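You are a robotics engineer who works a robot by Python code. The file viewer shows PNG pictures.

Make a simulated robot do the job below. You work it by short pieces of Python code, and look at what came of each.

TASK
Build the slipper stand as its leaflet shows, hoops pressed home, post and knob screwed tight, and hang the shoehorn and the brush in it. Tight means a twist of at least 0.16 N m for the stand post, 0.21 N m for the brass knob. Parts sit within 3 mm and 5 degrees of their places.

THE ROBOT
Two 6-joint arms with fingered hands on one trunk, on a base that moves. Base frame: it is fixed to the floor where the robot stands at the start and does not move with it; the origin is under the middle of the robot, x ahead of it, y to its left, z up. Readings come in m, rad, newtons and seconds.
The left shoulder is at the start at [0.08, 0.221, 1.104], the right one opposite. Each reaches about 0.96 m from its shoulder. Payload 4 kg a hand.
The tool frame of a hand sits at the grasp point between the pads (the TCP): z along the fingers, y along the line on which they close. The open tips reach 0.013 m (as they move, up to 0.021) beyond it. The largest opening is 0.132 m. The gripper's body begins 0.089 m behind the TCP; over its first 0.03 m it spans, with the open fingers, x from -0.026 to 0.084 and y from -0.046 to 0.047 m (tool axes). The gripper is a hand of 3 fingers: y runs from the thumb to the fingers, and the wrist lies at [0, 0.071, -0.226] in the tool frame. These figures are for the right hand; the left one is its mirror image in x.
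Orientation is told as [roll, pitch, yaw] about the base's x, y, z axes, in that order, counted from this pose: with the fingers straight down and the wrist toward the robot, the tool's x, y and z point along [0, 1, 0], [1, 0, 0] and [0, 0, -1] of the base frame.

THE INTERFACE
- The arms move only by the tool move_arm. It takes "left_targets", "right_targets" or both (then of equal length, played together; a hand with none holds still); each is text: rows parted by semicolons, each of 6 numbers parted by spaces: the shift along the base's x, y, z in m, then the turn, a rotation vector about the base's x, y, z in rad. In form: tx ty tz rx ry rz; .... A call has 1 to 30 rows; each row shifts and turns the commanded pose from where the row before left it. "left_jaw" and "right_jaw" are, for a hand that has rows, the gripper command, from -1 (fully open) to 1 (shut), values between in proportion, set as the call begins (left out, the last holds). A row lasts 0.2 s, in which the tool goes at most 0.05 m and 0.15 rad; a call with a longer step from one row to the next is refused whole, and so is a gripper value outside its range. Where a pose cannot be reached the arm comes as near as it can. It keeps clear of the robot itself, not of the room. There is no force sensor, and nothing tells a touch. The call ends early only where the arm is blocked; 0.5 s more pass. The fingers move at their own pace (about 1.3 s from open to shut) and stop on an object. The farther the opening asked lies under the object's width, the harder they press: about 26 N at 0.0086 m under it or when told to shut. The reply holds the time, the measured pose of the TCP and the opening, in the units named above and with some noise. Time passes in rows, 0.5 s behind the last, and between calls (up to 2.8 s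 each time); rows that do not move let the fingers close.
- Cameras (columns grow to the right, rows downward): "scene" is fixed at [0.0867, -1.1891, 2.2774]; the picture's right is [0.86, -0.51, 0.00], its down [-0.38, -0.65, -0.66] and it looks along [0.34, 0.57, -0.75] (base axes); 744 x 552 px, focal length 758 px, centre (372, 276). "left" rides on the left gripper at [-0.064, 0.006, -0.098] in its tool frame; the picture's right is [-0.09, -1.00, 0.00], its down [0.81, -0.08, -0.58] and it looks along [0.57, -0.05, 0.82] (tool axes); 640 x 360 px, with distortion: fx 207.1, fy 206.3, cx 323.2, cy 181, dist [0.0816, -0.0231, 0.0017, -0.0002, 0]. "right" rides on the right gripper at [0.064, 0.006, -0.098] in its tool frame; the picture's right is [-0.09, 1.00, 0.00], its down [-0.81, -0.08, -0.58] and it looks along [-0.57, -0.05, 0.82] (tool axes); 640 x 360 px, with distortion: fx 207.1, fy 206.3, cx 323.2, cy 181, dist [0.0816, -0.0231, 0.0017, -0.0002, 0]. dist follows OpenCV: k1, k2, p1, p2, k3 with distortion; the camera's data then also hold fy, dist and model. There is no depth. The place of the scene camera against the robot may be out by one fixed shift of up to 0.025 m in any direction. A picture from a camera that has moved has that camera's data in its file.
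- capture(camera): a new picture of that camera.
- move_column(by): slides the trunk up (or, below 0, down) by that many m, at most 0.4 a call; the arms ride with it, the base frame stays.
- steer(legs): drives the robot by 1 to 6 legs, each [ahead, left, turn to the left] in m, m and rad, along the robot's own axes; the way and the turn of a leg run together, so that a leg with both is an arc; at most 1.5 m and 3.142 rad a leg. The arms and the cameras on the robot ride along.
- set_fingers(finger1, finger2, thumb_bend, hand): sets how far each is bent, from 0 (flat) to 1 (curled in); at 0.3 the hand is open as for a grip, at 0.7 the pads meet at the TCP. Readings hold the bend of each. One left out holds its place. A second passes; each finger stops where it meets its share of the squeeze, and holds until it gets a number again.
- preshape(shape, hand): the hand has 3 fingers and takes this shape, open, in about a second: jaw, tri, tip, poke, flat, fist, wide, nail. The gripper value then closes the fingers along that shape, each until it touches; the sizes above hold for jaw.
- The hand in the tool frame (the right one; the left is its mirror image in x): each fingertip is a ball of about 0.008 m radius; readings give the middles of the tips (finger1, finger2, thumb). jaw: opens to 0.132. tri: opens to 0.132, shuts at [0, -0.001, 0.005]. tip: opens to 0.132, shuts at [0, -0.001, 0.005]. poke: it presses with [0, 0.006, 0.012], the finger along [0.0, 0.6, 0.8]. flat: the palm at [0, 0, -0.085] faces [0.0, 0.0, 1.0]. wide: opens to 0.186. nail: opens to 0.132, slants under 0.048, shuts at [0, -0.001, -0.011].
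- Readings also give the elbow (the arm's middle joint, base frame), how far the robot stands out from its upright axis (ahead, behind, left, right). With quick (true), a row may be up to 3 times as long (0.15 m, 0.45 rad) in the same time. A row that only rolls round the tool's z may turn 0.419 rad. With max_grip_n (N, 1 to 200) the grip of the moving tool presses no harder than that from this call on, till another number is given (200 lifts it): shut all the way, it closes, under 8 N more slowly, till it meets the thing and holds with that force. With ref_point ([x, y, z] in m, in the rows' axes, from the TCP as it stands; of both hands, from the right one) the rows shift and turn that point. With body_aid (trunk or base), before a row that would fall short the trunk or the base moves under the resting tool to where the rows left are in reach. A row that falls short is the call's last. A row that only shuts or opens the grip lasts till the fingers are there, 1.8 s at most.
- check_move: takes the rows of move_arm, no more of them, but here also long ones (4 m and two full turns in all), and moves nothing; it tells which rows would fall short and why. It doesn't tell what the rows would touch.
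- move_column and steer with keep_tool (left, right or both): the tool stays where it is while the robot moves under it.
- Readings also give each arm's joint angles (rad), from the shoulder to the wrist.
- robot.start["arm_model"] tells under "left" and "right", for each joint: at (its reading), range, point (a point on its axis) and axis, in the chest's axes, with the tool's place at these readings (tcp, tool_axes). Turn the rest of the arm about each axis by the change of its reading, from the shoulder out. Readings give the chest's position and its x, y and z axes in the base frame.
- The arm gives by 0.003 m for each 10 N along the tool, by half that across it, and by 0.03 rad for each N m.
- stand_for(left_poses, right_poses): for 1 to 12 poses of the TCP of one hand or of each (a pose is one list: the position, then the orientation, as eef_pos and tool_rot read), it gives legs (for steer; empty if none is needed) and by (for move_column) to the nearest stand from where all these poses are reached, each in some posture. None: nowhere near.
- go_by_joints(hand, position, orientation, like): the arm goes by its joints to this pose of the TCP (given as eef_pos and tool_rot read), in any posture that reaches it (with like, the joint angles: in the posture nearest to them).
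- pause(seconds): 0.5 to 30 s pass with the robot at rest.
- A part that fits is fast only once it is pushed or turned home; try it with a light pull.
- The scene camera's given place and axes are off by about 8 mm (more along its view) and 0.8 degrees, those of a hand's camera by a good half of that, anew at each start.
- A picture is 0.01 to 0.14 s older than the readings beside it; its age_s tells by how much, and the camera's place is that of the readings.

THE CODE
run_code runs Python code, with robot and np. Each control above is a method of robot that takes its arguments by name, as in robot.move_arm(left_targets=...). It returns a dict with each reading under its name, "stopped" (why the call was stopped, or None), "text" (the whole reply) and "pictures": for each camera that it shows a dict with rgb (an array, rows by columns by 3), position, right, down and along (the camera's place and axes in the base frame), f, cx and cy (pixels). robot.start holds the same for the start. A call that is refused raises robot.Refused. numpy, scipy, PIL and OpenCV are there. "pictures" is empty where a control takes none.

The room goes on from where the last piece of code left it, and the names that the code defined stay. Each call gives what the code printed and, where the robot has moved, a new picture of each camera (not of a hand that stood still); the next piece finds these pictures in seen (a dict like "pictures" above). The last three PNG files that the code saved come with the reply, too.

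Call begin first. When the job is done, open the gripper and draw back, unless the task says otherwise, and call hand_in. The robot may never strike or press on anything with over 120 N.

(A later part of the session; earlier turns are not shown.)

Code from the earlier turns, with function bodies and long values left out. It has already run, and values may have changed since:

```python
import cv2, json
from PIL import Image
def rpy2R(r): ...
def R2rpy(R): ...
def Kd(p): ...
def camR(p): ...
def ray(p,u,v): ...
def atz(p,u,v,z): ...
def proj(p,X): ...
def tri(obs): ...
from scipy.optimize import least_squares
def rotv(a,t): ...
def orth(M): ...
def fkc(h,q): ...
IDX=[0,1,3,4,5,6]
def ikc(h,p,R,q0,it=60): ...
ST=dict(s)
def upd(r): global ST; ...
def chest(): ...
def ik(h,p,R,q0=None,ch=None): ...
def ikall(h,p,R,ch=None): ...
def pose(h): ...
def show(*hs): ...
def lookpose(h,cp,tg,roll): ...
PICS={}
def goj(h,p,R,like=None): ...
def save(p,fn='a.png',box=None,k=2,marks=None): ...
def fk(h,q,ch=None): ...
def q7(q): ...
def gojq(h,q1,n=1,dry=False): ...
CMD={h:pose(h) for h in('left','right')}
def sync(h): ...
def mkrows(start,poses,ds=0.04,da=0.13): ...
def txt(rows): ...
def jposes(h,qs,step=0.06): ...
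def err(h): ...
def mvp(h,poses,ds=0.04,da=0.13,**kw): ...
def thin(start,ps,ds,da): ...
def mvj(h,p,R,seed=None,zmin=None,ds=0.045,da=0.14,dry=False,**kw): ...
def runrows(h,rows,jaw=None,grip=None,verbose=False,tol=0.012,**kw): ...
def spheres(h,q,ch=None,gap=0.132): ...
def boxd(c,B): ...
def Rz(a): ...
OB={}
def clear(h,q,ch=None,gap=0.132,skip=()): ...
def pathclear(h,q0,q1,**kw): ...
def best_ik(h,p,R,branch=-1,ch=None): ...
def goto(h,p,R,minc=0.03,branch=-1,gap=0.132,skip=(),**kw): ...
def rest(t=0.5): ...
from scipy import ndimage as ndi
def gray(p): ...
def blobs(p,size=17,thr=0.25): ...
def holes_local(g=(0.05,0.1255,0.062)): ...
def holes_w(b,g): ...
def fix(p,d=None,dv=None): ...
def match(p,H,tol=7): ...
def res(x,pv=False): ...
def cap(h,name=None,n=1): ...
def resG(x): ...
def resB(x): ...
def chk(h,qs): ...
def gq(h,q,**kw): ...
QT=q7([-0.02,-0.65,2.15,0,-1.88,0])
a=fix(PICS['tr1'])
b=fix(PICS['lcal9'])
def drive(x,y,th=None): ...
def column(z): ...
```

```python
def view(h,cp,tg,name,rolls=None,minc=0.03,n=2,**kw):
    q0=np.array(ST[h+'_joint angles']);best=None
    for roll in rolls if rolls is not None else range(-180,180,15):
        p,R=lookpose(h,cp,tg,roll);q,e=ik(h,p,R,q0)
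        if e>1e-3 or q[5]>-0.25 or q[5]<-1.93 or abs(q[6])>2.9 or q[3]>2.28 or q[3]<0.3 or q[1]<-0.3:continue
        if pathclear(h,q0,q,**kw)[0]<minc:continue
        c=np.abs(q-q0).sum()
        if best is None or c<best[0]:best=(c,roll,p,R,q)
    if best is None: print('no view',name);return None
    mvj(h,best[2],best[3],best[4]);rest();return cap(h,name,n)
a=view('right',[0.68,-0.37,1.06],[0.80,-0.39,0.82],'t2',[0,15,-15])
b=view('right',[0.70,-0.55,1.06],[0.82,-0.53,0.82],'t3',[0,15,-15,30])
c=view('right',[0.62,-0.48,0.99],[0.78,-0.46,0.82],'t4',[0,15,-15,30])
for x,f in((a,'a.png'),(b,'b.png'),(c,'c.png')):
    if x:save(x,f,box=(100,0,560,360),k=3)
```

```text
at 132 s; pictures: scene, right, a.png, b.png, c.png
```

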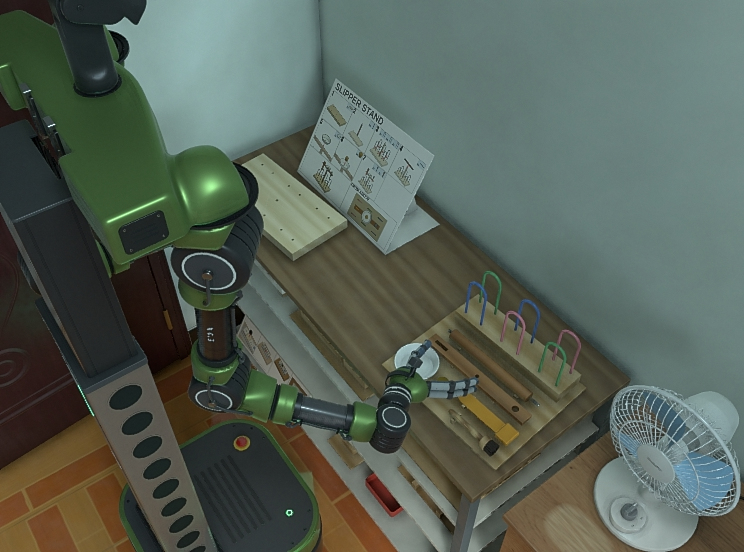

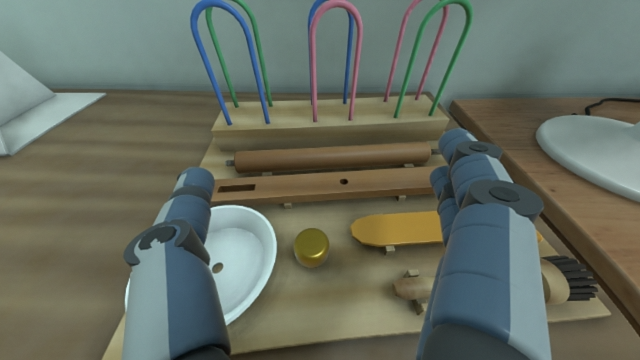

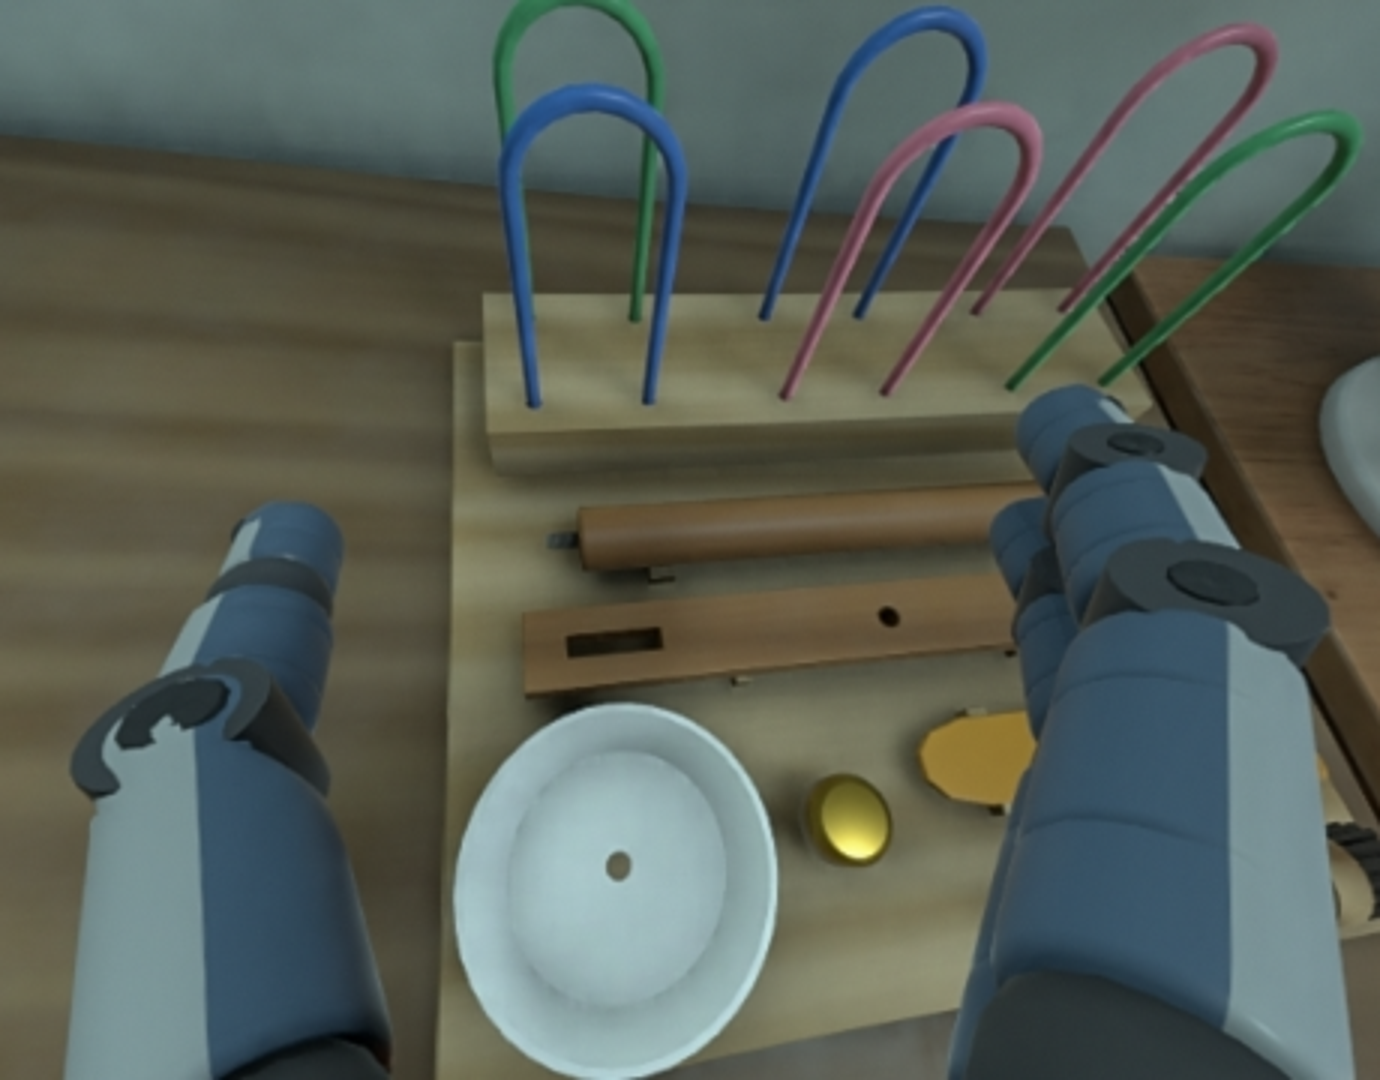

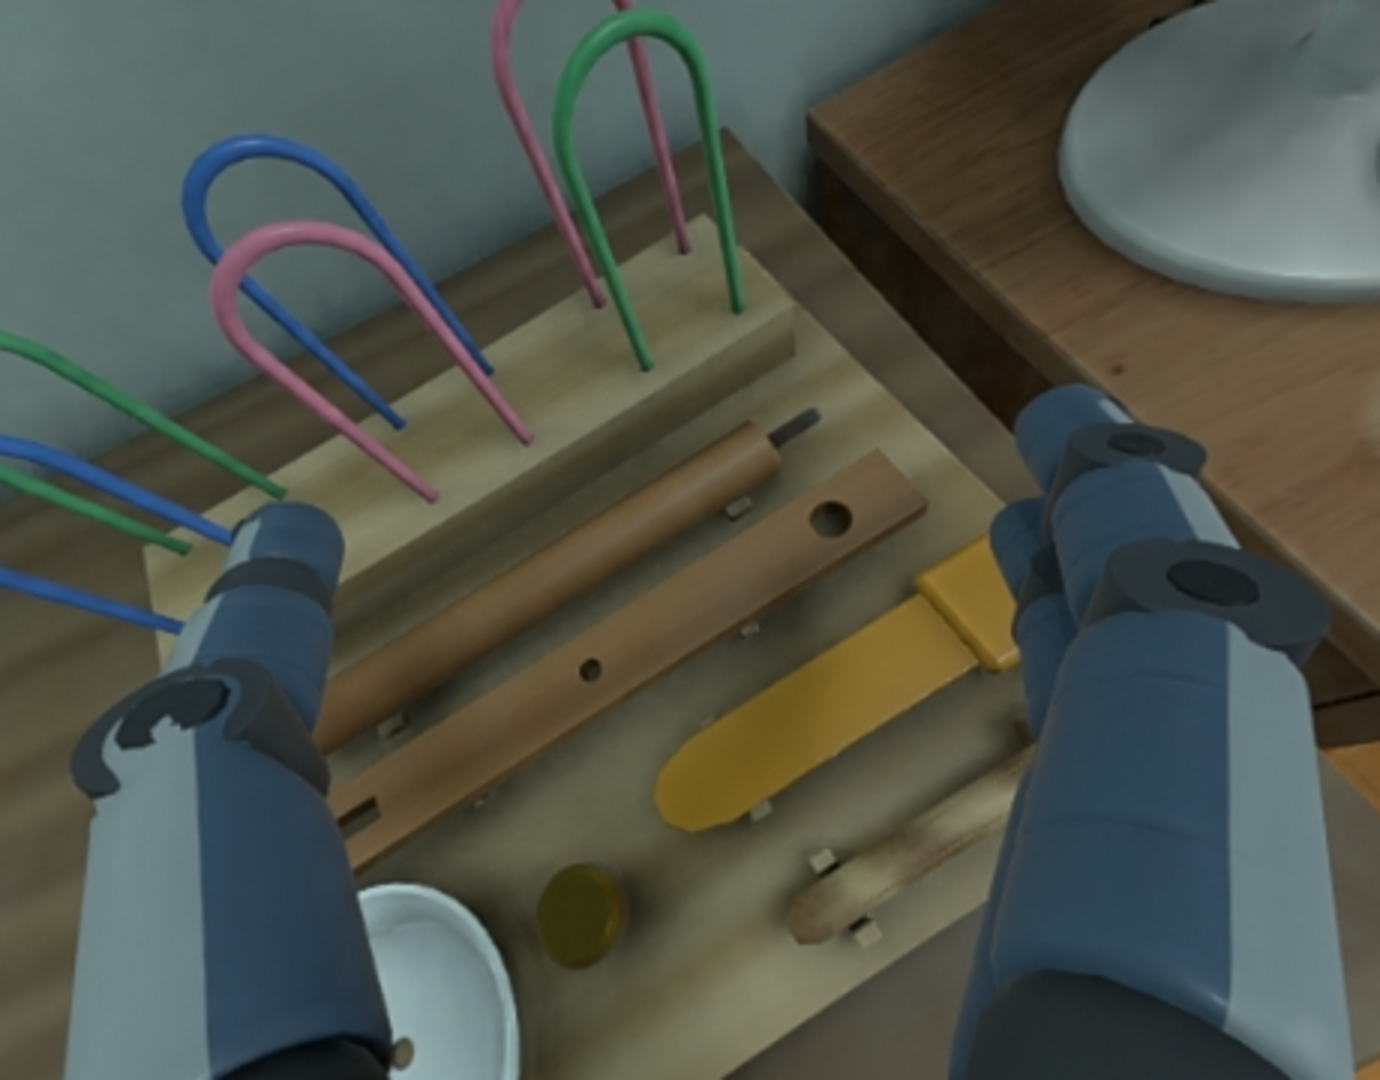

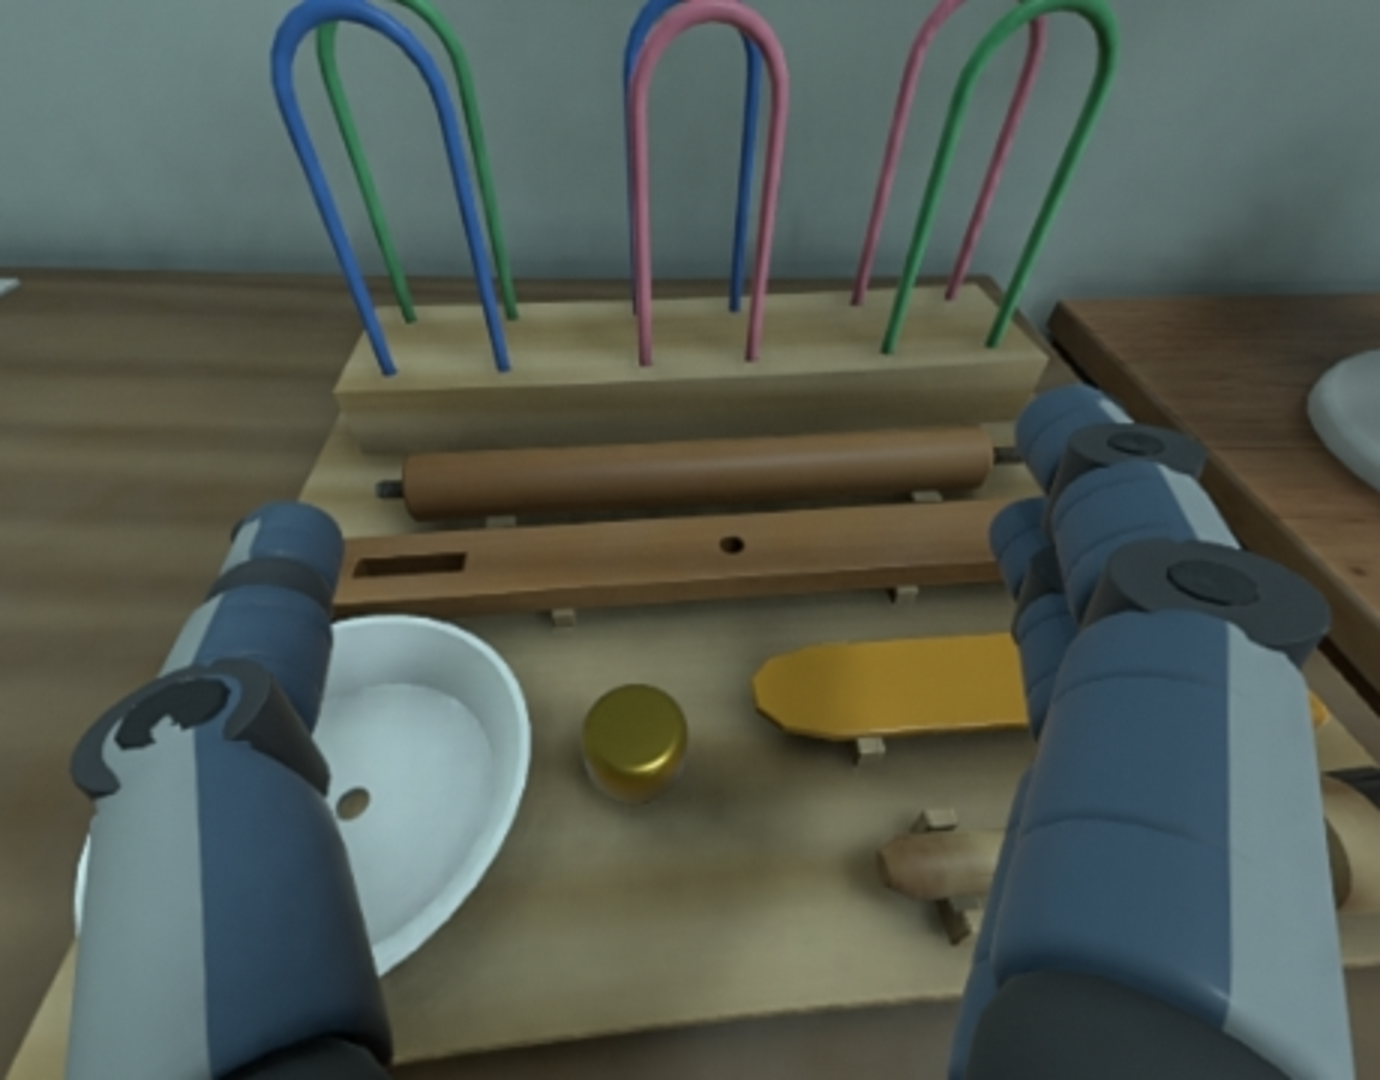

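```python
def U(x,y,box=(100,0),k=3): return (box[0]+(x+0.5)/k-0.5,box[1]+(y+0.5)/k-0.5)
A,B,C=[fix(PICS[n]) for n in('t2','t3','t4')]
F={'b1L':[(A,534,404),(C,390,372)],'b1R':[(A,649,401),(C,504,368)],'p1L':[(A,786,397),(B,434,497),(C,646,362)],'p1R':[(A,886,393),(B,528,440),(C,752,358)],
'g1L':[(A,1012,387),(B,647,368),(C,887,351)],'g1R':[(A,1103,382),(B,738,310),(C,992,345)],'g2R':[(A,635,318),(B,282,493),(C,512,317)],'g2L':[(B,187,549),(C,410,319)],
'b2L':[(A,765,317),(B,401,425)],'b2R':[(A,859,315),(B,489,372),(C,735,309)],'p2L':[(A,976,313),(B,599,304),(C,857,302)],'p2R':[(A,1064,309),(B,685,250),(C,950,297)],
'barhole':[(A,889,616),(B,590,670),(C,732,545)],'slotFR':[(A,662,648),(B,381,817),(C,464,570)],'slotBL':[(A,567,635),(C,359,559)],
'studLtip':[(A,549,541),(C,380,490)],'dishhole':[(A,618,865),(B,402,1053),(C,353,803)],'knobtop':[(A,852,821),(B,576,917),(C,635,728)],'horntip':[(A,920,755),(B,655,810),(C,753,690)],
'blockFL':[(A,487,433),(C,334,392)],'blockBR':[(A,1066,289),(B,706,214),(C,973,284)],'blockFR':[(B,797,303),(C,1048,357)],'brushtip':[(B,792,928),(C,881,868)],'p1top':[(A,990,113),(B,300,232),(C,712,10)]}
FP={}
for k,v in F.items():
    FP[k],e=tri([(p,*U(x,y)) for p,x,y in v]);print(k,FP[k],e)
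```

```text
b1L [ 0.8515 -0.3232  0.8426] [0.0006, 0.0006]
b1R [ 0.8615 -0.3722  0.8432] [0.0005, 0.0005]
p1L [ 0.8776 -0.4357  0.8413] [0.0012, 0.0009, 0.0012]
p1R [ 0.8883 -0.4847  0.841 ] [0.0011, 0.0006, 0.0009]
g1L [ 0.9008 -0.5478  0.8419] [0.0004, 0.0006, 0.0007]
g1R [ 0.9126 -0.5968  0.8412] [0.0005, 0.0004, 0.0006]
g2R [ 0.9138 -0.3609  0.8405] [0.0011, 0.001, 0.0011]
g2L [ 0.9039 -0.3113  0.8405] [0.001, 0.001]
b2L [ 0.9275 -0.4252  0.8396] [0.0003, 0.0003]
b2R [ 0.9372 -0.4741  0.8411] [0.0007, 0.0007, 0.0009]
p2L [ 0.9495 -0.5371  0.8422] [0.0011, 0.0005, 0.0009]
p2R [ 0.9608 -0.5862  0.8421] [0.0006, 0.0006, 0.0008]
barhole [ 0.7787 -0.4825  0.8264] [0.0005, 0.0003, 0.0004]
slotFR [ 0.7541 -0.3885  0.8259] [0.0008, 0.0006, 0.0008]
slotBL [ 0.754  -0.3509  0.828 ] [0.0001, 0.0001]
studLtip [ 0.7962 -0.337   0.8223] [0.0002, 0.0002]
dishhole [ 0.6788 -0.3803  0.8092] [0.0004, 0.0004, 0.0004]
knobtop [ 0.6988 -0.4592  0.831 ] [0.0011, 0.0005, 0.0008]
horntip [ 0.7233 -0.4922  0.8194] [0.0013, 0.001, 0.0004]
blockFL [ 0.8332 -0.3069  0.8423] [0.0005, 0.0005]
blockBR [ 0.9926 -0.6048  0.8324] [0.0036, 0.0022, 0.0039]
blockFR [ 0.9034 -0.6206  0.8412] [0.0015, 0.0015]
brushtip [ 0.6758 -0.5258  0.8208] [0.0002, 0.0002]
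p1top [ 0.8934 -0.4634  0.9588] [0.001, 0.0056, 0.0061]
at 132 s; pictures: none, as the robot has not moved
```

```python
def samp(img,uv):
    return np.stack([ndi.map_coordinates(img[...,c],[uv[...,1],uv[...,0]],order=1,mode='nearest') for c in range(3)],-1)
def sil(p,P,T,r):
    # silhouette points of a tube (centres P, tangents T, radius r)
    v=P-p['position'];v=v-(v*T).sum(1,keepdims=True)*T;d=np.linalg.norm(v,axis=1,keepdims=True);v=v/d
    n=np.cross(T,v);sn=np.clip(r/d,0,0.99);cs=np.sqrt(1-sn**2)
    return P+r*(n*cs-v*sn),P+r*(-n*cs-v*sn)
def edges(p,P,T,r,rng=3,mask=None,thr=6):
    img=ndi.gaussian_filter(np.asarray(p['rgb'],float),(0.5,0.5,0));out=[]
    for side,S in enumerate(sil(p,P,T,r)):
        uv=proj(p,S);t=proj(p,S+T*0.001)-uv;t/=np.linalg.norm(t,axis=1,keepdims=True);n=np.c_[-t[:,1],t[:,0]]
        o=np.arange(-rng,rng+0.01,0.2)
        pts=uv[:,None]+o[None,:,None]*n[:,None]
        g=np.linalg.norm(sum(samp(img,pts+0.5*n[:,None]+k*t[:,None])-samp(img,pts-0.5*n[:,None]+k*t[:,None]) for k in(-1,0,1))/3,axis=-1)
        for i in range(len(P)):
            u,v=uv[i]
            if not(3<u<img.shape[1]-4 and 3<v<img.shape[0]-4):continue
            if mask is not None and mask[int(v),int(u)]:continue
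            j=g[i].argmax()
            if j==0 or j==len(o)-1 or g[i,j]<thr:continue
            w=np.clip(g[i]-0.7*g[i,j],0,None)*(np.abs(o-o[j])<1.2)
            out.append((side,i,uv[i]+n[i]*(w@o)/w.sum(),n[i]))
    return out
def fitmodel(model,x0,pics,sig,rngs=(4,2.5,1.5),masks=None,verbose=True):
    # model(x)-> list of (P,T,r)
    x=np.array(x0,float);x0=x.copy();sig=np.array(sig,float)
    for rng in rngs:
        E=[[edges(p,P,T,r,rng,None if masks is None else masks[k]) for P,T,r in model(x)] for k,p in enumerate(pics)]
        def rs(x):
            o=[];m=model(x)
            for p,e in zip(pics,E):
                for (P,T,r),ee in zip(m,e):
                    if not ee:continue
                    uv=[proj(p,S) for S in sil(p,P,T,r)]
                    o.append([(uv[sd][i]-u)@n/0.3 for sd,i,u,n in ee])
            o.append((x-x0)/sig);return np.concatenate(o)
        f=least_squares(rs,x,x_scale=sig,loss='cauchy');x=f.x
    if verbose:print('n',len(f.fun),'med',np.median(np.abs(f.fun))*0.3)
    return x
def overlay(p,m):
    return np.vstack([proj(p,S) for P,T,r in m for S in sil(p,P,T,r)])
FM=np.zeros((360,640),np.uint8)
cv2.fillPoly(FM,[np.array([(120,360),(120,240),(165,205),(178,165),(215,163),(218,210),(215,260),(235,360)]),np.array([(415,360),(430,280),(427,165),(437,125),(480,125),(505,150),(548,195),(550,360)])],1)
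def rod(x,L0=0.02,L1=0.225,n=30):
    # x: tip xyz, heading, pitch, radius
    T=np.array([np.sin(x[3])*np.cos(x[4]),-np.cos(x[3])*np.cos(x[4]),np.sin(x[4])])
    t=np.linspace(L0,L1,n)[:,None];return [(x[:3]+t*T,np.tile(T,(n,1)),x[5])]
x=fitmodel(rod,[0.7962,-0.337,0.8223,0.22,0,0.0125],[A,B,C],[0.004,0.0005,0.004,0.03,0.02,0.002],masks=[FM]*3);print(x);PX=x
T=rod(x)[0][1][0]
def along(p,u,v,o,T):
    c,r=ray(p,u,v);t=np.linalg.lstsq(np.c_[T,-r],c-o,rcond=None)[0];return t[0]
print([along(p,*U(a,b),x[:3],T) for p,a,b in((A,580,538),(C,404,488),(B,765,447),(C,992,456),(B,817,414))])
save(B,box=(100,0,560,360),k=3,marks=overlay(B,rod(x)))
```

```text
n 163 med 0.28698358557201487
[ 0.7974 -0.337   0.8261  0.1961  0.0103  0.0104]
[np.float64(0.012561809653043566), np.float64(0.009917248581790314), np.float64(0.2514921063594603), np.float64(0.2557908998343323), np.float64(0.27825451726977485)]
at 132 s; pictures: a.png
```

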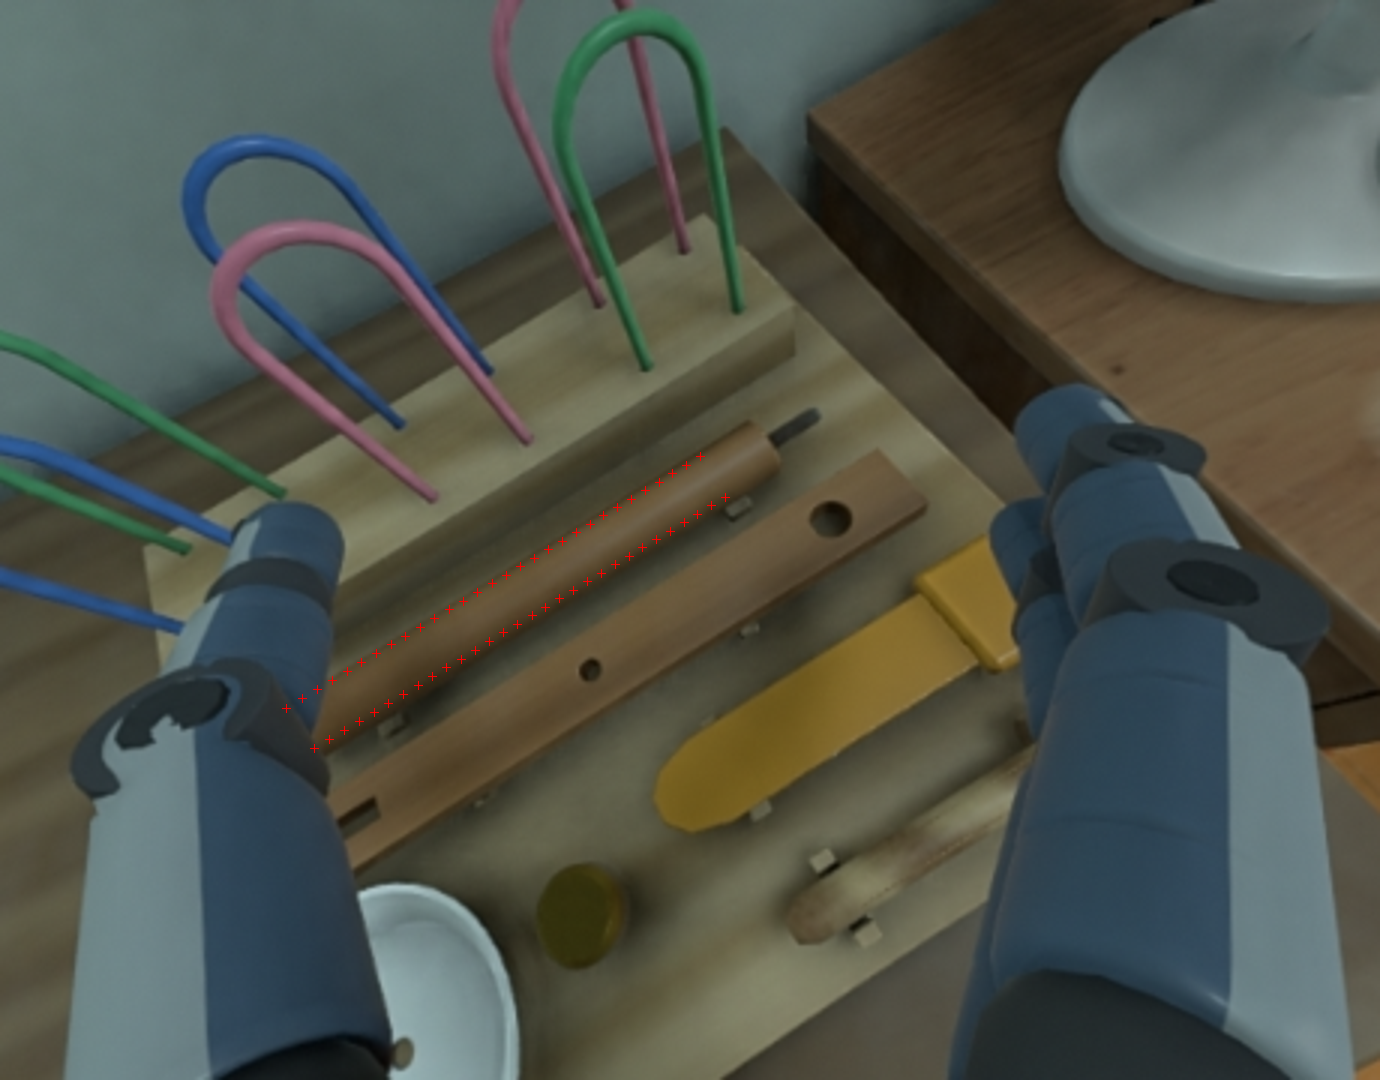

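```python
def chroma(p,k=150):
    a=np.asarray(p['rgb'],float)+8;q=dict(p);l=np.log(a);q['rgb']=k*(l-l.mean(-1,keepdims=True));return q
x=fitmodel(rod,[0.7962,-0.337,0.8223,0.21,0,0.0125],[chroma(p) for p in(A,B,C)],[0.004,0.0005,0.004,0.03,0.02,0.002],masks=[FM]*3);print(x);PX=x
T=rod(x)[0][1][0]
print([along(p,*U(a,b),x[:3],T) for p,a,b in((A,580,538),(C,404,488),(B,765,447),(C,992,456),(B,817,414))])
save(B,box=(180,100,400,270),k=6,marks=overlay(B,rod(x)))
save(C,'b.png',box=(200,120,460,200),k=5,marks=overlay(C,rod(x)))
```

```text
n 164 med 0.23531259626560308
[ 0.7948 -0.337   0.8252  0.2151 -0.0028  0.0139]
[np.float64(0.013088951243281879), np.float64(0.010860243104239884), np.float64(0.2531265544860417), np.float64(0.258956377667592), np.float64(0.2805487856980573)]
at 132 s; pictures: a.png, b.png
```

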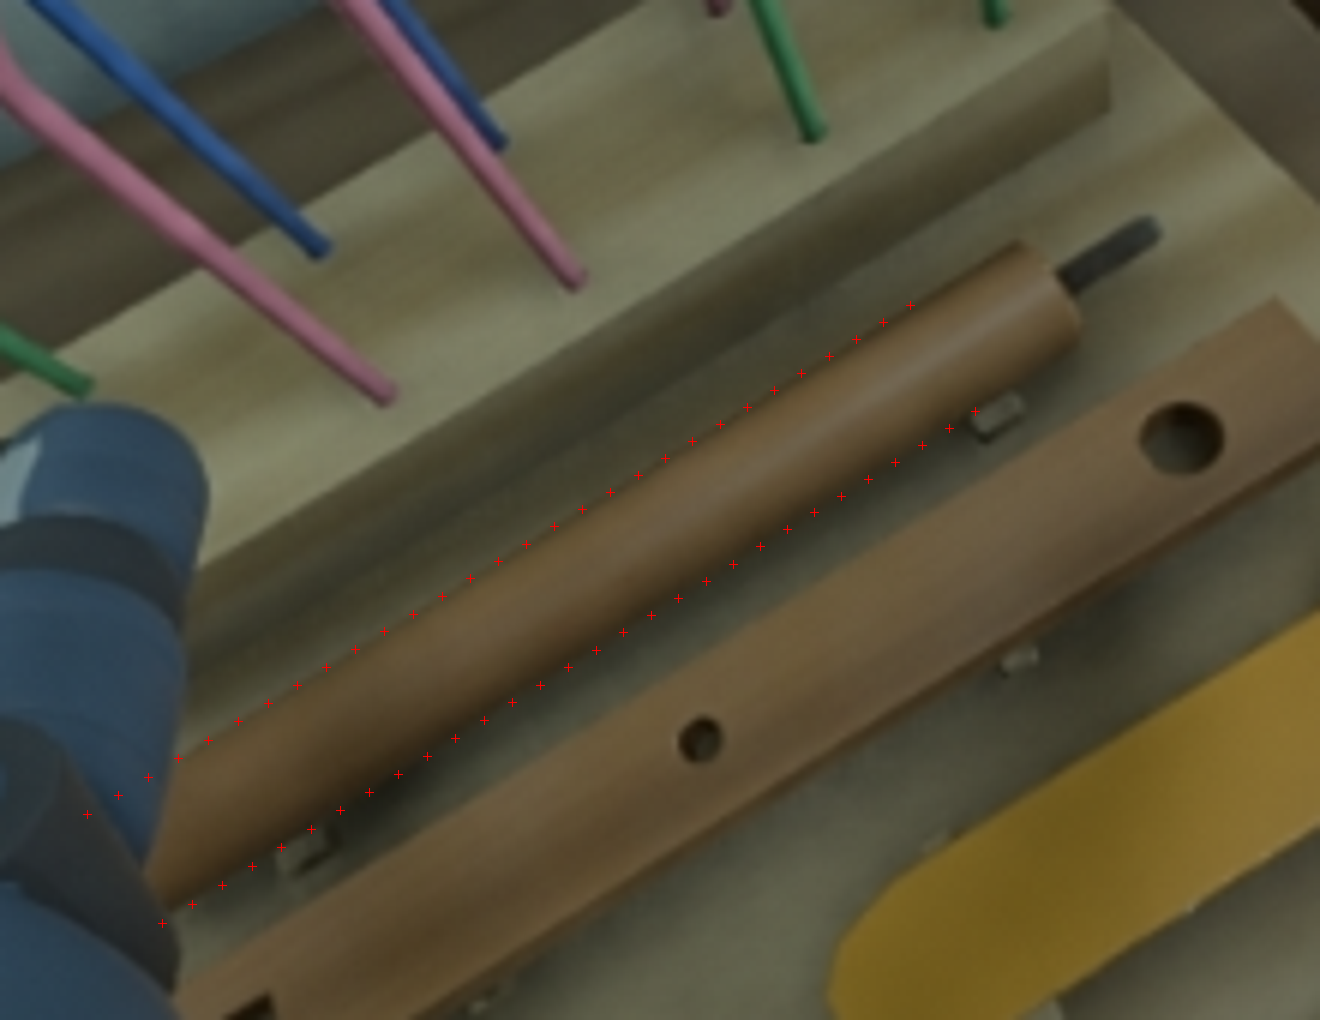

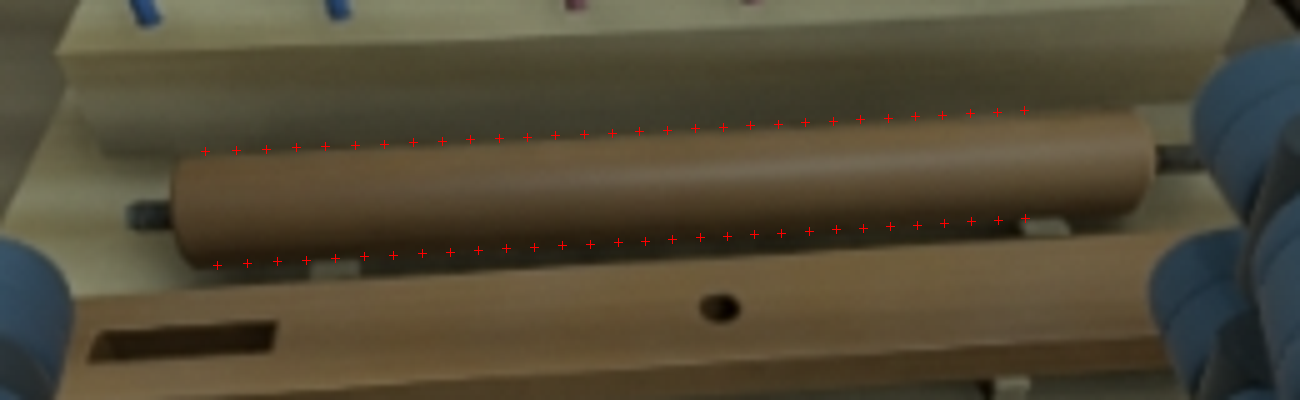

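```python
def Rd(yaw,tilt=0,pitch=0):
    # fingers down; tilt about tool y, pitch about tool x
    return rpy2R([0,0,yaw])@rotv([0,1,0],tilt)@rotv([1,0,0],pitch)
def jawcmd(gap): return 1-2*gap/0.132
def grip(h,j,n=None,k=1): return runrows(h,[np.zeros(6)]*k,jaw=j,grip=n)
p,R=CMD['right'];mvp('right',[(p+[0,0,0.06],R)])
pr=np.array([0.68,-0.40,0.97]);Rr=Rd(np.pi+0.5)
print(ikall('right',pr,Rr))
goto('right',pr,Rr)
grip('right',jawcmd(0.033));rest();show('right');print(ST['right_fingertips'],ST['right_bend'])
gq('left',[-0.1,-0.5,2.28,0,-1.45,0])
tg=pr+[0,0,0.06];cp=tg+Rr[:,0]*-0.24
for roll in range(-180,180,30):
    p,R=lookpose('left',cp,tg,roll)
    o=[(np.round(q[IDX],2).tolist(),clear('left',q)) for q in ikall('left',p,R) if q[5]<0]
    if o:print('  ',roll,p,o)
```

```text
[array([ 0.1864, -0.0407,  0.    ,  2.0684, -2.7818,  1.4248, -0.515 ]), array([ 0.1862, -0.0408,  0.    ,  2.0682,  0.3596, -1.4246,  2.6268])]
right p [0.6816, -0.3979, 0.9718] rpy [0.005, 0.002, -2.644] gap 0.0333 q [0.182, -0.042, 0.0, 2.077, 0.354, -1.424, 2.632] elb [0.2925, -0.4095, 1.0789]
t 138.8 base [0.1658, -0.1982, 0.114] chest [0.1702, -0.1975, 1.4546]
[[0.0124, 0.024, 0.0049], [-0.0119, 0.024, 0.0053], [0.0004, -0.0251, 0.0034]] [0.6, 0.6, 0.6]
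   -180 [ 0.6222 -0.2919  1.0266] [([-0.77, -0.17, 2.06, -0.47, -0.81, -1.57], (0.147, 'h2', 'hoops'))]
   -150 [ 0.6236 -0.2912  1.0276] [([-0.93, -0.23, 1.97, -1.3, -0.63, -1.17], (0.116, 'h0', 'tray'))]
   -120 [ 0.6243 -0.2908  1.0293] [([-1.0, -0.23, 1.77, -2.2, -0.71, -0.68], (0.098, 'h0', 'tray'))]
   -30 [ 0.6219 -0.2921  1.0335] [([-0.59, 0.06, 1.03, 2.41, -1.57, -0.65], (0.009, 'h10', 'table'))]
   0 [ 0.6203 -0.293   1.0334] [([-0.44, 0.16, 0.97, 1.96, -1.69, -0.91], (0.028, 'h10', 'table'))]
   30 [ 0.6189 -0.2937  1.0324] [([-0.35, 0.19, 1.1, 1.56, -1.68, -1.14], (0.079, 'h10', 'table'))]
   60 [ 0.6182 -0.2941  1.0307] [([-0.32, 0.17, 1.33, 1.2, -1.62, -1.3], (0.099, 'h4', 'tray'))]
   90 [ 0.6183 -0.2941  1.0289] [([-0.35, 0.12, 1.6, 0.85, -1.52, -1.45], (0.093, 'h2', 'tray'))]
   120 [ 0.6192 -0.2936  1.0273] [([-0.44, 0.04, 1.85, 0.49, -1.36, -1.58], (0.106, 'h2', 'tray'))]
   150 [ 0.6206 -0.2928  1.0265] [([-0.59, -0.06, 2.02, 0.08, -1.11, -1.66], (0.136, 'h2', 'tray'))]
at 141 s; pictures: scene, right, left
```

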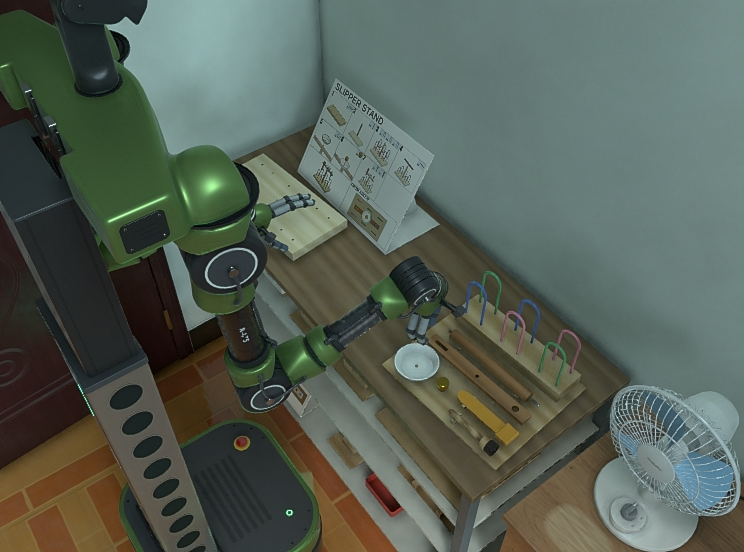

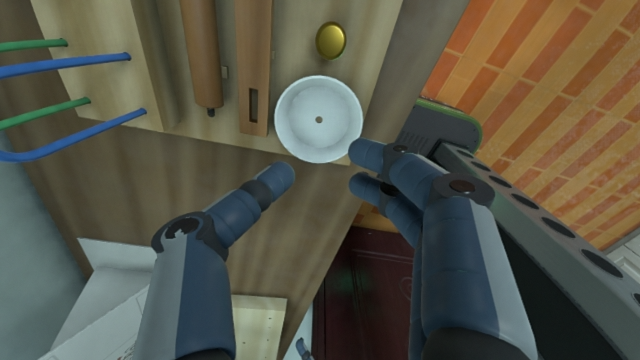

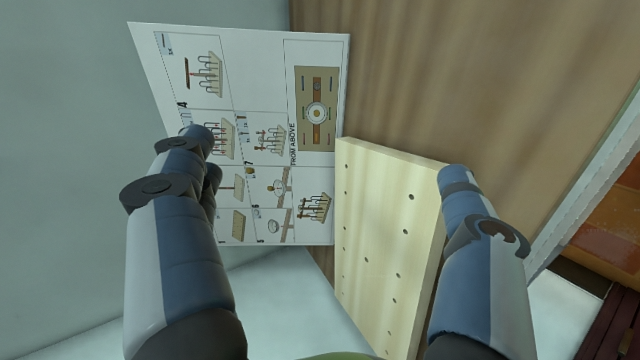

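```python
tg=pr+[0,0,0.05];cp=tg+Rr[:,0]*-0.27
p,R=lookpose('left',cp,tg,120);goto('left',p,R);rest()
def toolgrid(p,h,xs=0):
    t,R=pose(h);return proj(p,[t+R@np.array([xs,y,z]) for y in np.arange(-0.06,0.061,0.02) for z in np.arange(-0.16,0.021,0.02)])
def upright(p,ctr,half,k,fn,marks=None,up=(0,0,1)):
    # virtual pinhole view centred on ctr, upright
    o=p['position'];a=np.array(ctr)-o;d=np.linalg.norm(a);a/=d;rt=np.cross(a,up);rt/=np.linalg.norm(rt);dn=np.cross(a,rt)
    hw,hh=half;W=int(2*hw*k*1000);Hh=int(2*hh*k*1000)
    gx,gy=np.meshgrid(np.linspace(-hw,hw,W//8+2),np.linspace(-hh,hh,Hh//8+2))
    X=np.array(ctr)+gx[...,None]*rt+gy[...,None]*dn
    uv=proj(p,X.reshape(-1,3)).reshape(*gx.shape,2)
    yy,xx=np.meshgrid(np.linspace(0,gx.shape[0]-1,Hh),np.linspace(0,gx.shape[1]-1,W),indexing='ij')
    mp=[ndi.map_coordinates(uv[...,c],[yy,xx],order=1).astype(np.float32) for c in(0,1)]
    im=cv2.remap(np.asarray(p['rgb']),mp[0],mp[1],cv2.INTER_CUBIC)
    if marks is not None:
        for m in np.atleast_2d(marks):
            v=m-o;v=v*d/(v@a);cv2.drawMarker(im,(int(round((v@rt+hw)/(2*hw)*(W-1))),int(round((v@dn+hh)/(2*hh)*(Hh-1)))),(255,0,0),cv2.MARKER_CROSS,7,1)
    if fn:Image.fromarray(im).save(fn)
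    return im
def grid(h,xs=0,ys=np.arange(-0.06,0.061,0.02),zs=np.arange(-0.16,0.021,0.02)):
    t,R=pose(h);return np.array([t+R@np.array([xs,y,z]) for y in ys for z in zs])
a=fix(cap('left','hand33',2));i1=upright(a,pr+[0,0,0.08],(0.1,0.13),3.5,None,grid('right'))
grip('right',1);rest();print(ST['right_fingertips'],ST['right_bend'],ST['right_finger_gap'])
a=fix(cap('left','hand0',2));i2=upright(a,pr+[0,0,0.08],(0.1,0.13),3.5,None,grid('right'))
save(np.hstack([i1,i2]),k=1)
```

```text
[[0.0121, 0.0007, 0.0023], [-0.0123, 0.0011, 0.0031], [0.0002, -0.0003, 0.0002]] [0.73, 0.73, 0.75] 0.0001
at 147 s; pictures: scene, right, left, a.png
```

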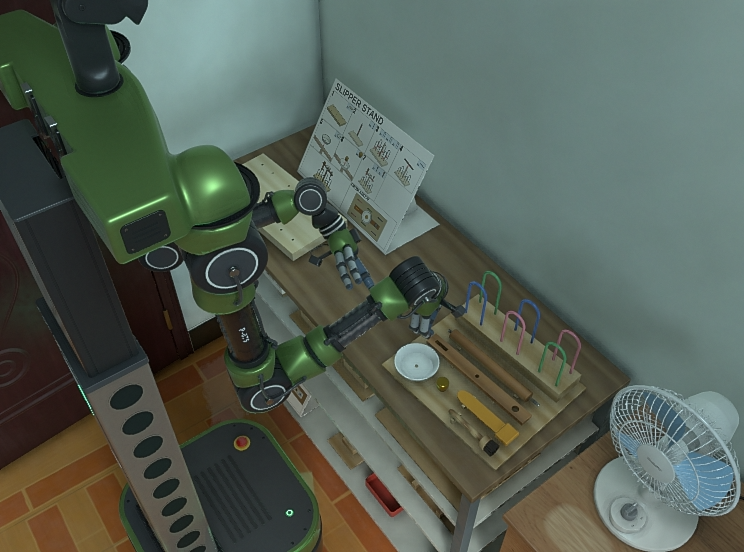

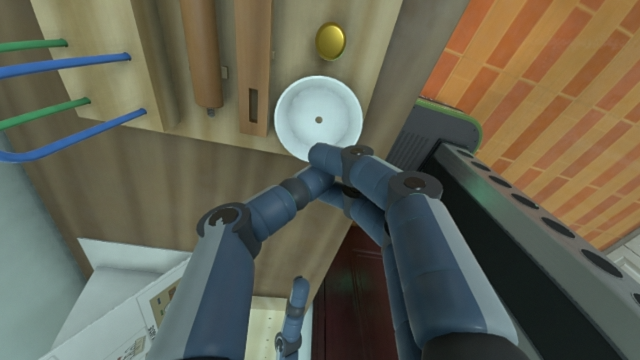

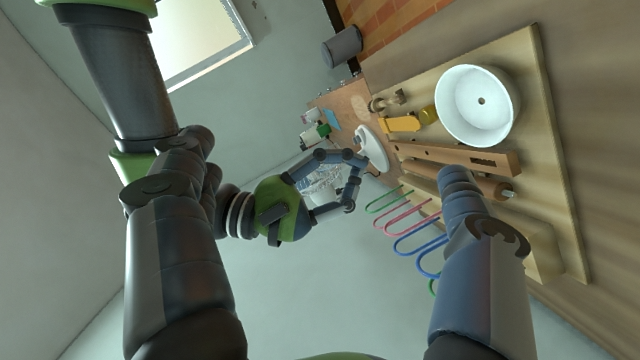

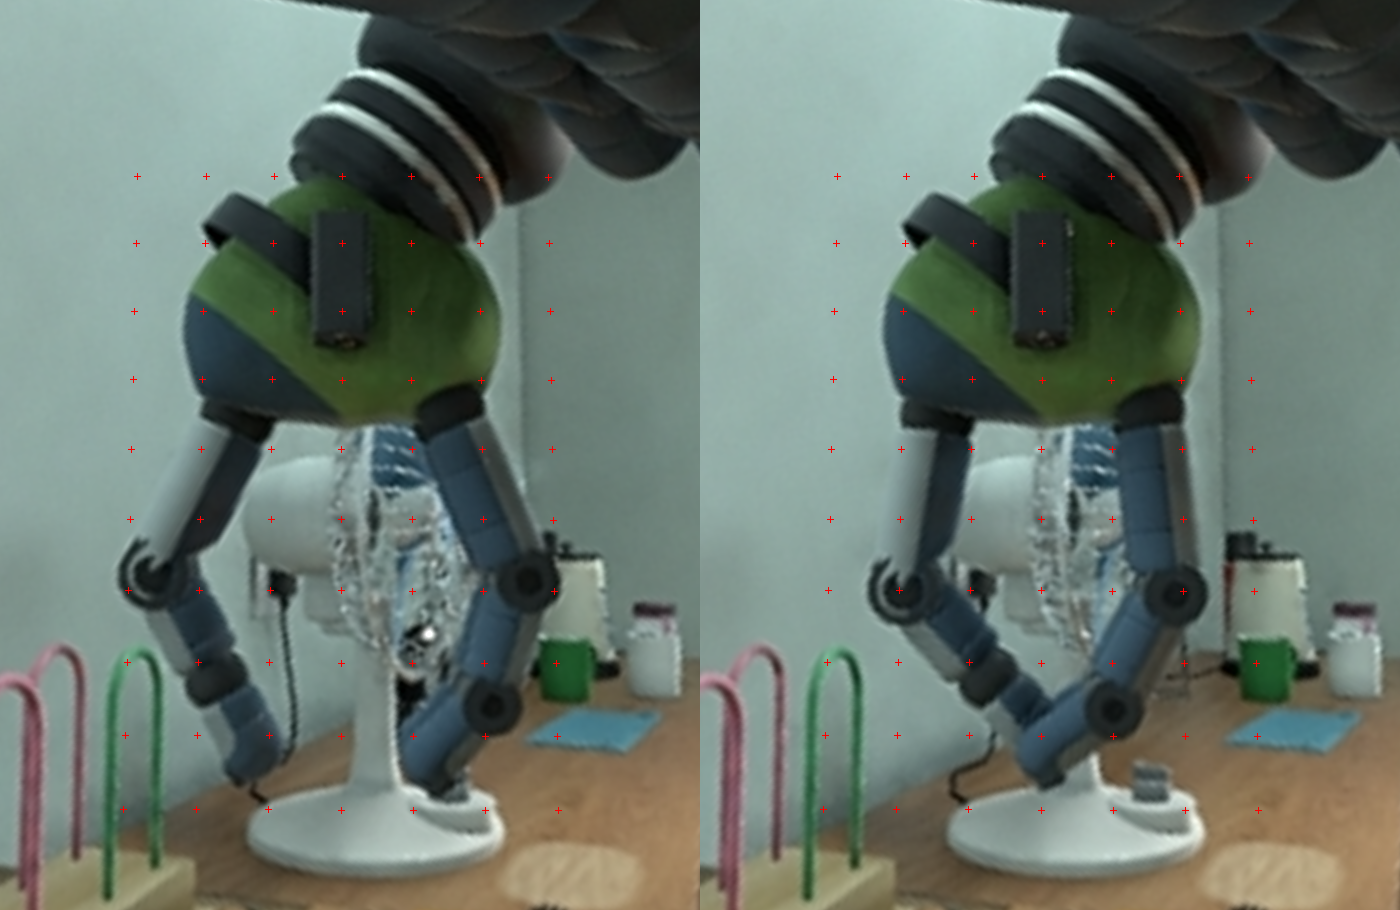

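```python
def shape(h,sh): r=upd(robot.preshape(shape=sh,hand=h));return r
ims=[]
gr=lambda: grid('right',0,np.arange(-0.06,0.061,0.01),np.arange(-0.06,0.021,0.01))
for sh in('tip','tri','nail','jaw'):
    shape('right',sh);grip('right',jawcmd(0.031));rest();print(sh,ST['right_fingertips'],ST['right_bend'],ST['right_finger_gap'])
    a=fix(cap('left','hand_'+sh,2));ims.append(upright(a,pr+[0,0,0.035],(0.075,0.06),5,None,gr()))
save(np.vstack([np.hstack(ims[:2]),np.hstack(ims[2:])]),k=1)
```

```text
tip [[0.0117, 0.0231, 0.0053], [-0.012, 0.0228, 0.0045], [0.0002, -0.0248, 0.0041]] [0.61, 0.61, 0.61] 0.0303
tri [[0.0122, 0.0238, 0.0056], [-0.0119, 0.0236, 0.0058], [-0.0003, -0.0249, 0.0044]] [0.61, 0.6, 0.61] 0.0294
nail [[0.0114, 0.0235, -0.0111], [-0.0126, 0.023, -0.0103], [-0.0004, -0.0253, -0.0119]] [0.65, 0.66, 0.48] 0.0311
jaw [[0.0124, 0.023, 0.0051], [-0.0112, 0.0235, 0.0051], [0.0, -0.0237, 0.003]] [0.61, 0.61, 0.61] 0.0302
at 163 s; pictures: scene, right, a.png
```

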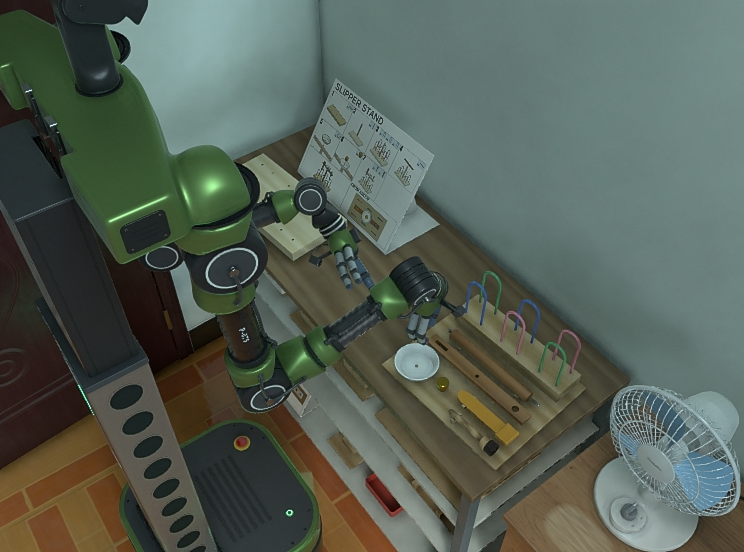

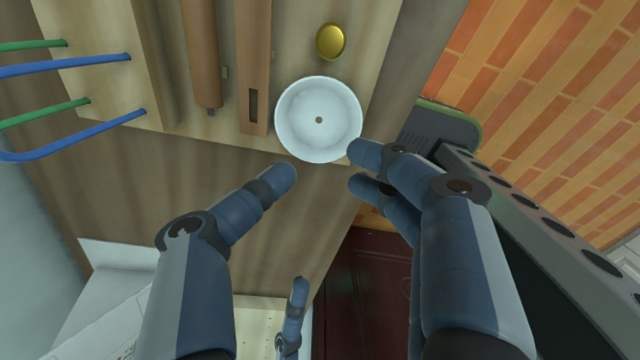

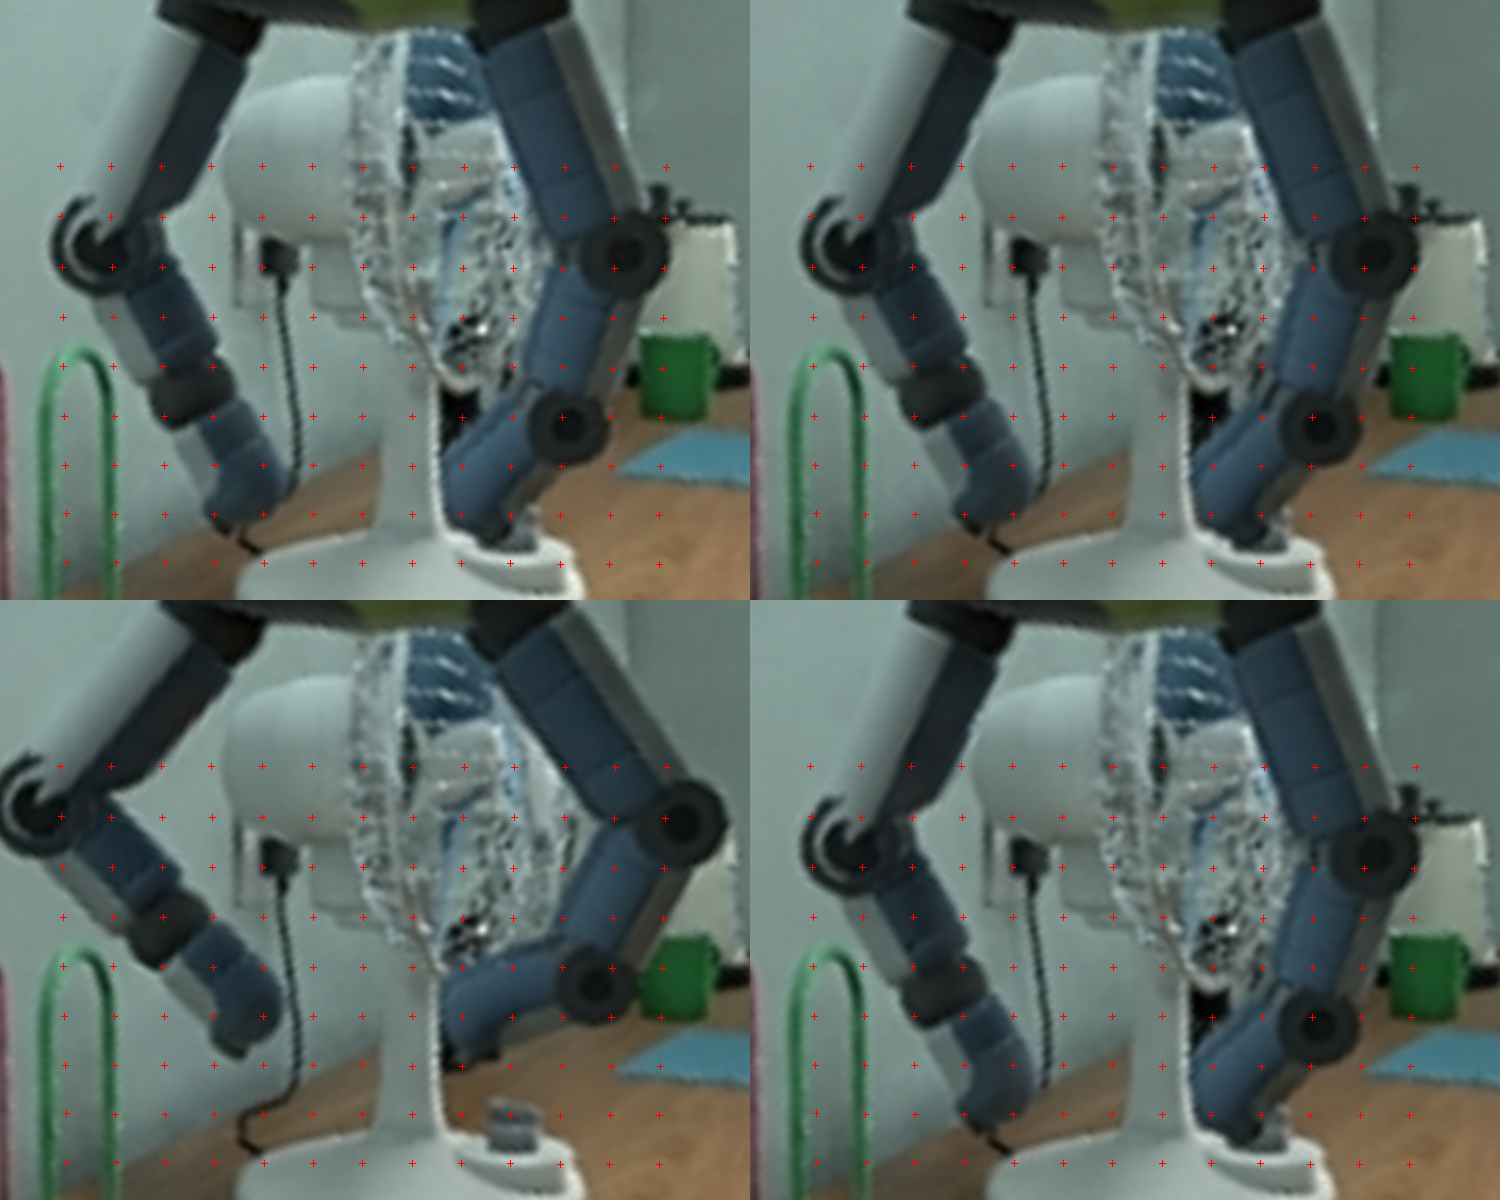

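```python
p,R=CMD['left'];mvp('left',[(p+[-0.03,0.1,0.03],R)])
gq('left',[-0.1,-0.5,2.25,0,-1.45,0]);gq('left',QT)
TH=0.22;Tn=np.array([np.cos(TH),np.sin(TH),0]);Tt=np.array([np.sin(TH),-np.cos(TH),0])
P0=np.array([0.7953,-0.337,0.824])
pg=P0+0.1965*Tt;Rg=Rd(np.pi+TH)
for z in(0.83,0.9,1.0):print(ikall('right',[pg[0],pg[1],z],Rg))
```

```text
[array([ 0.3781,  0.3855,  0.    ,  1.1046, -2.7467,  0.8918, -0.6406]), array([ 0.3779,  0.3855,  0.    ,  1.1044,  0.3946, -0.8917,  2.5013])]
[array([ 0.378 ,  0.3672,  0.    ,  1.3368, -2.7975,  1.0914, -0.5484]), array([ 0.3778,  0.3671,  0.    ,  1.3366,  0.3439, -1.0913,  2.5935])]
[array([ 0.3779,  0.4117,  0.    ,  1.5642, -2.8298,  1.349 , -0.4552]), array([ 0.3777,  0.4116,  0.    ,  1.5641,  0.3116, -1.3489,  2.6866])]
at 170 s; pictures: scene, left
```

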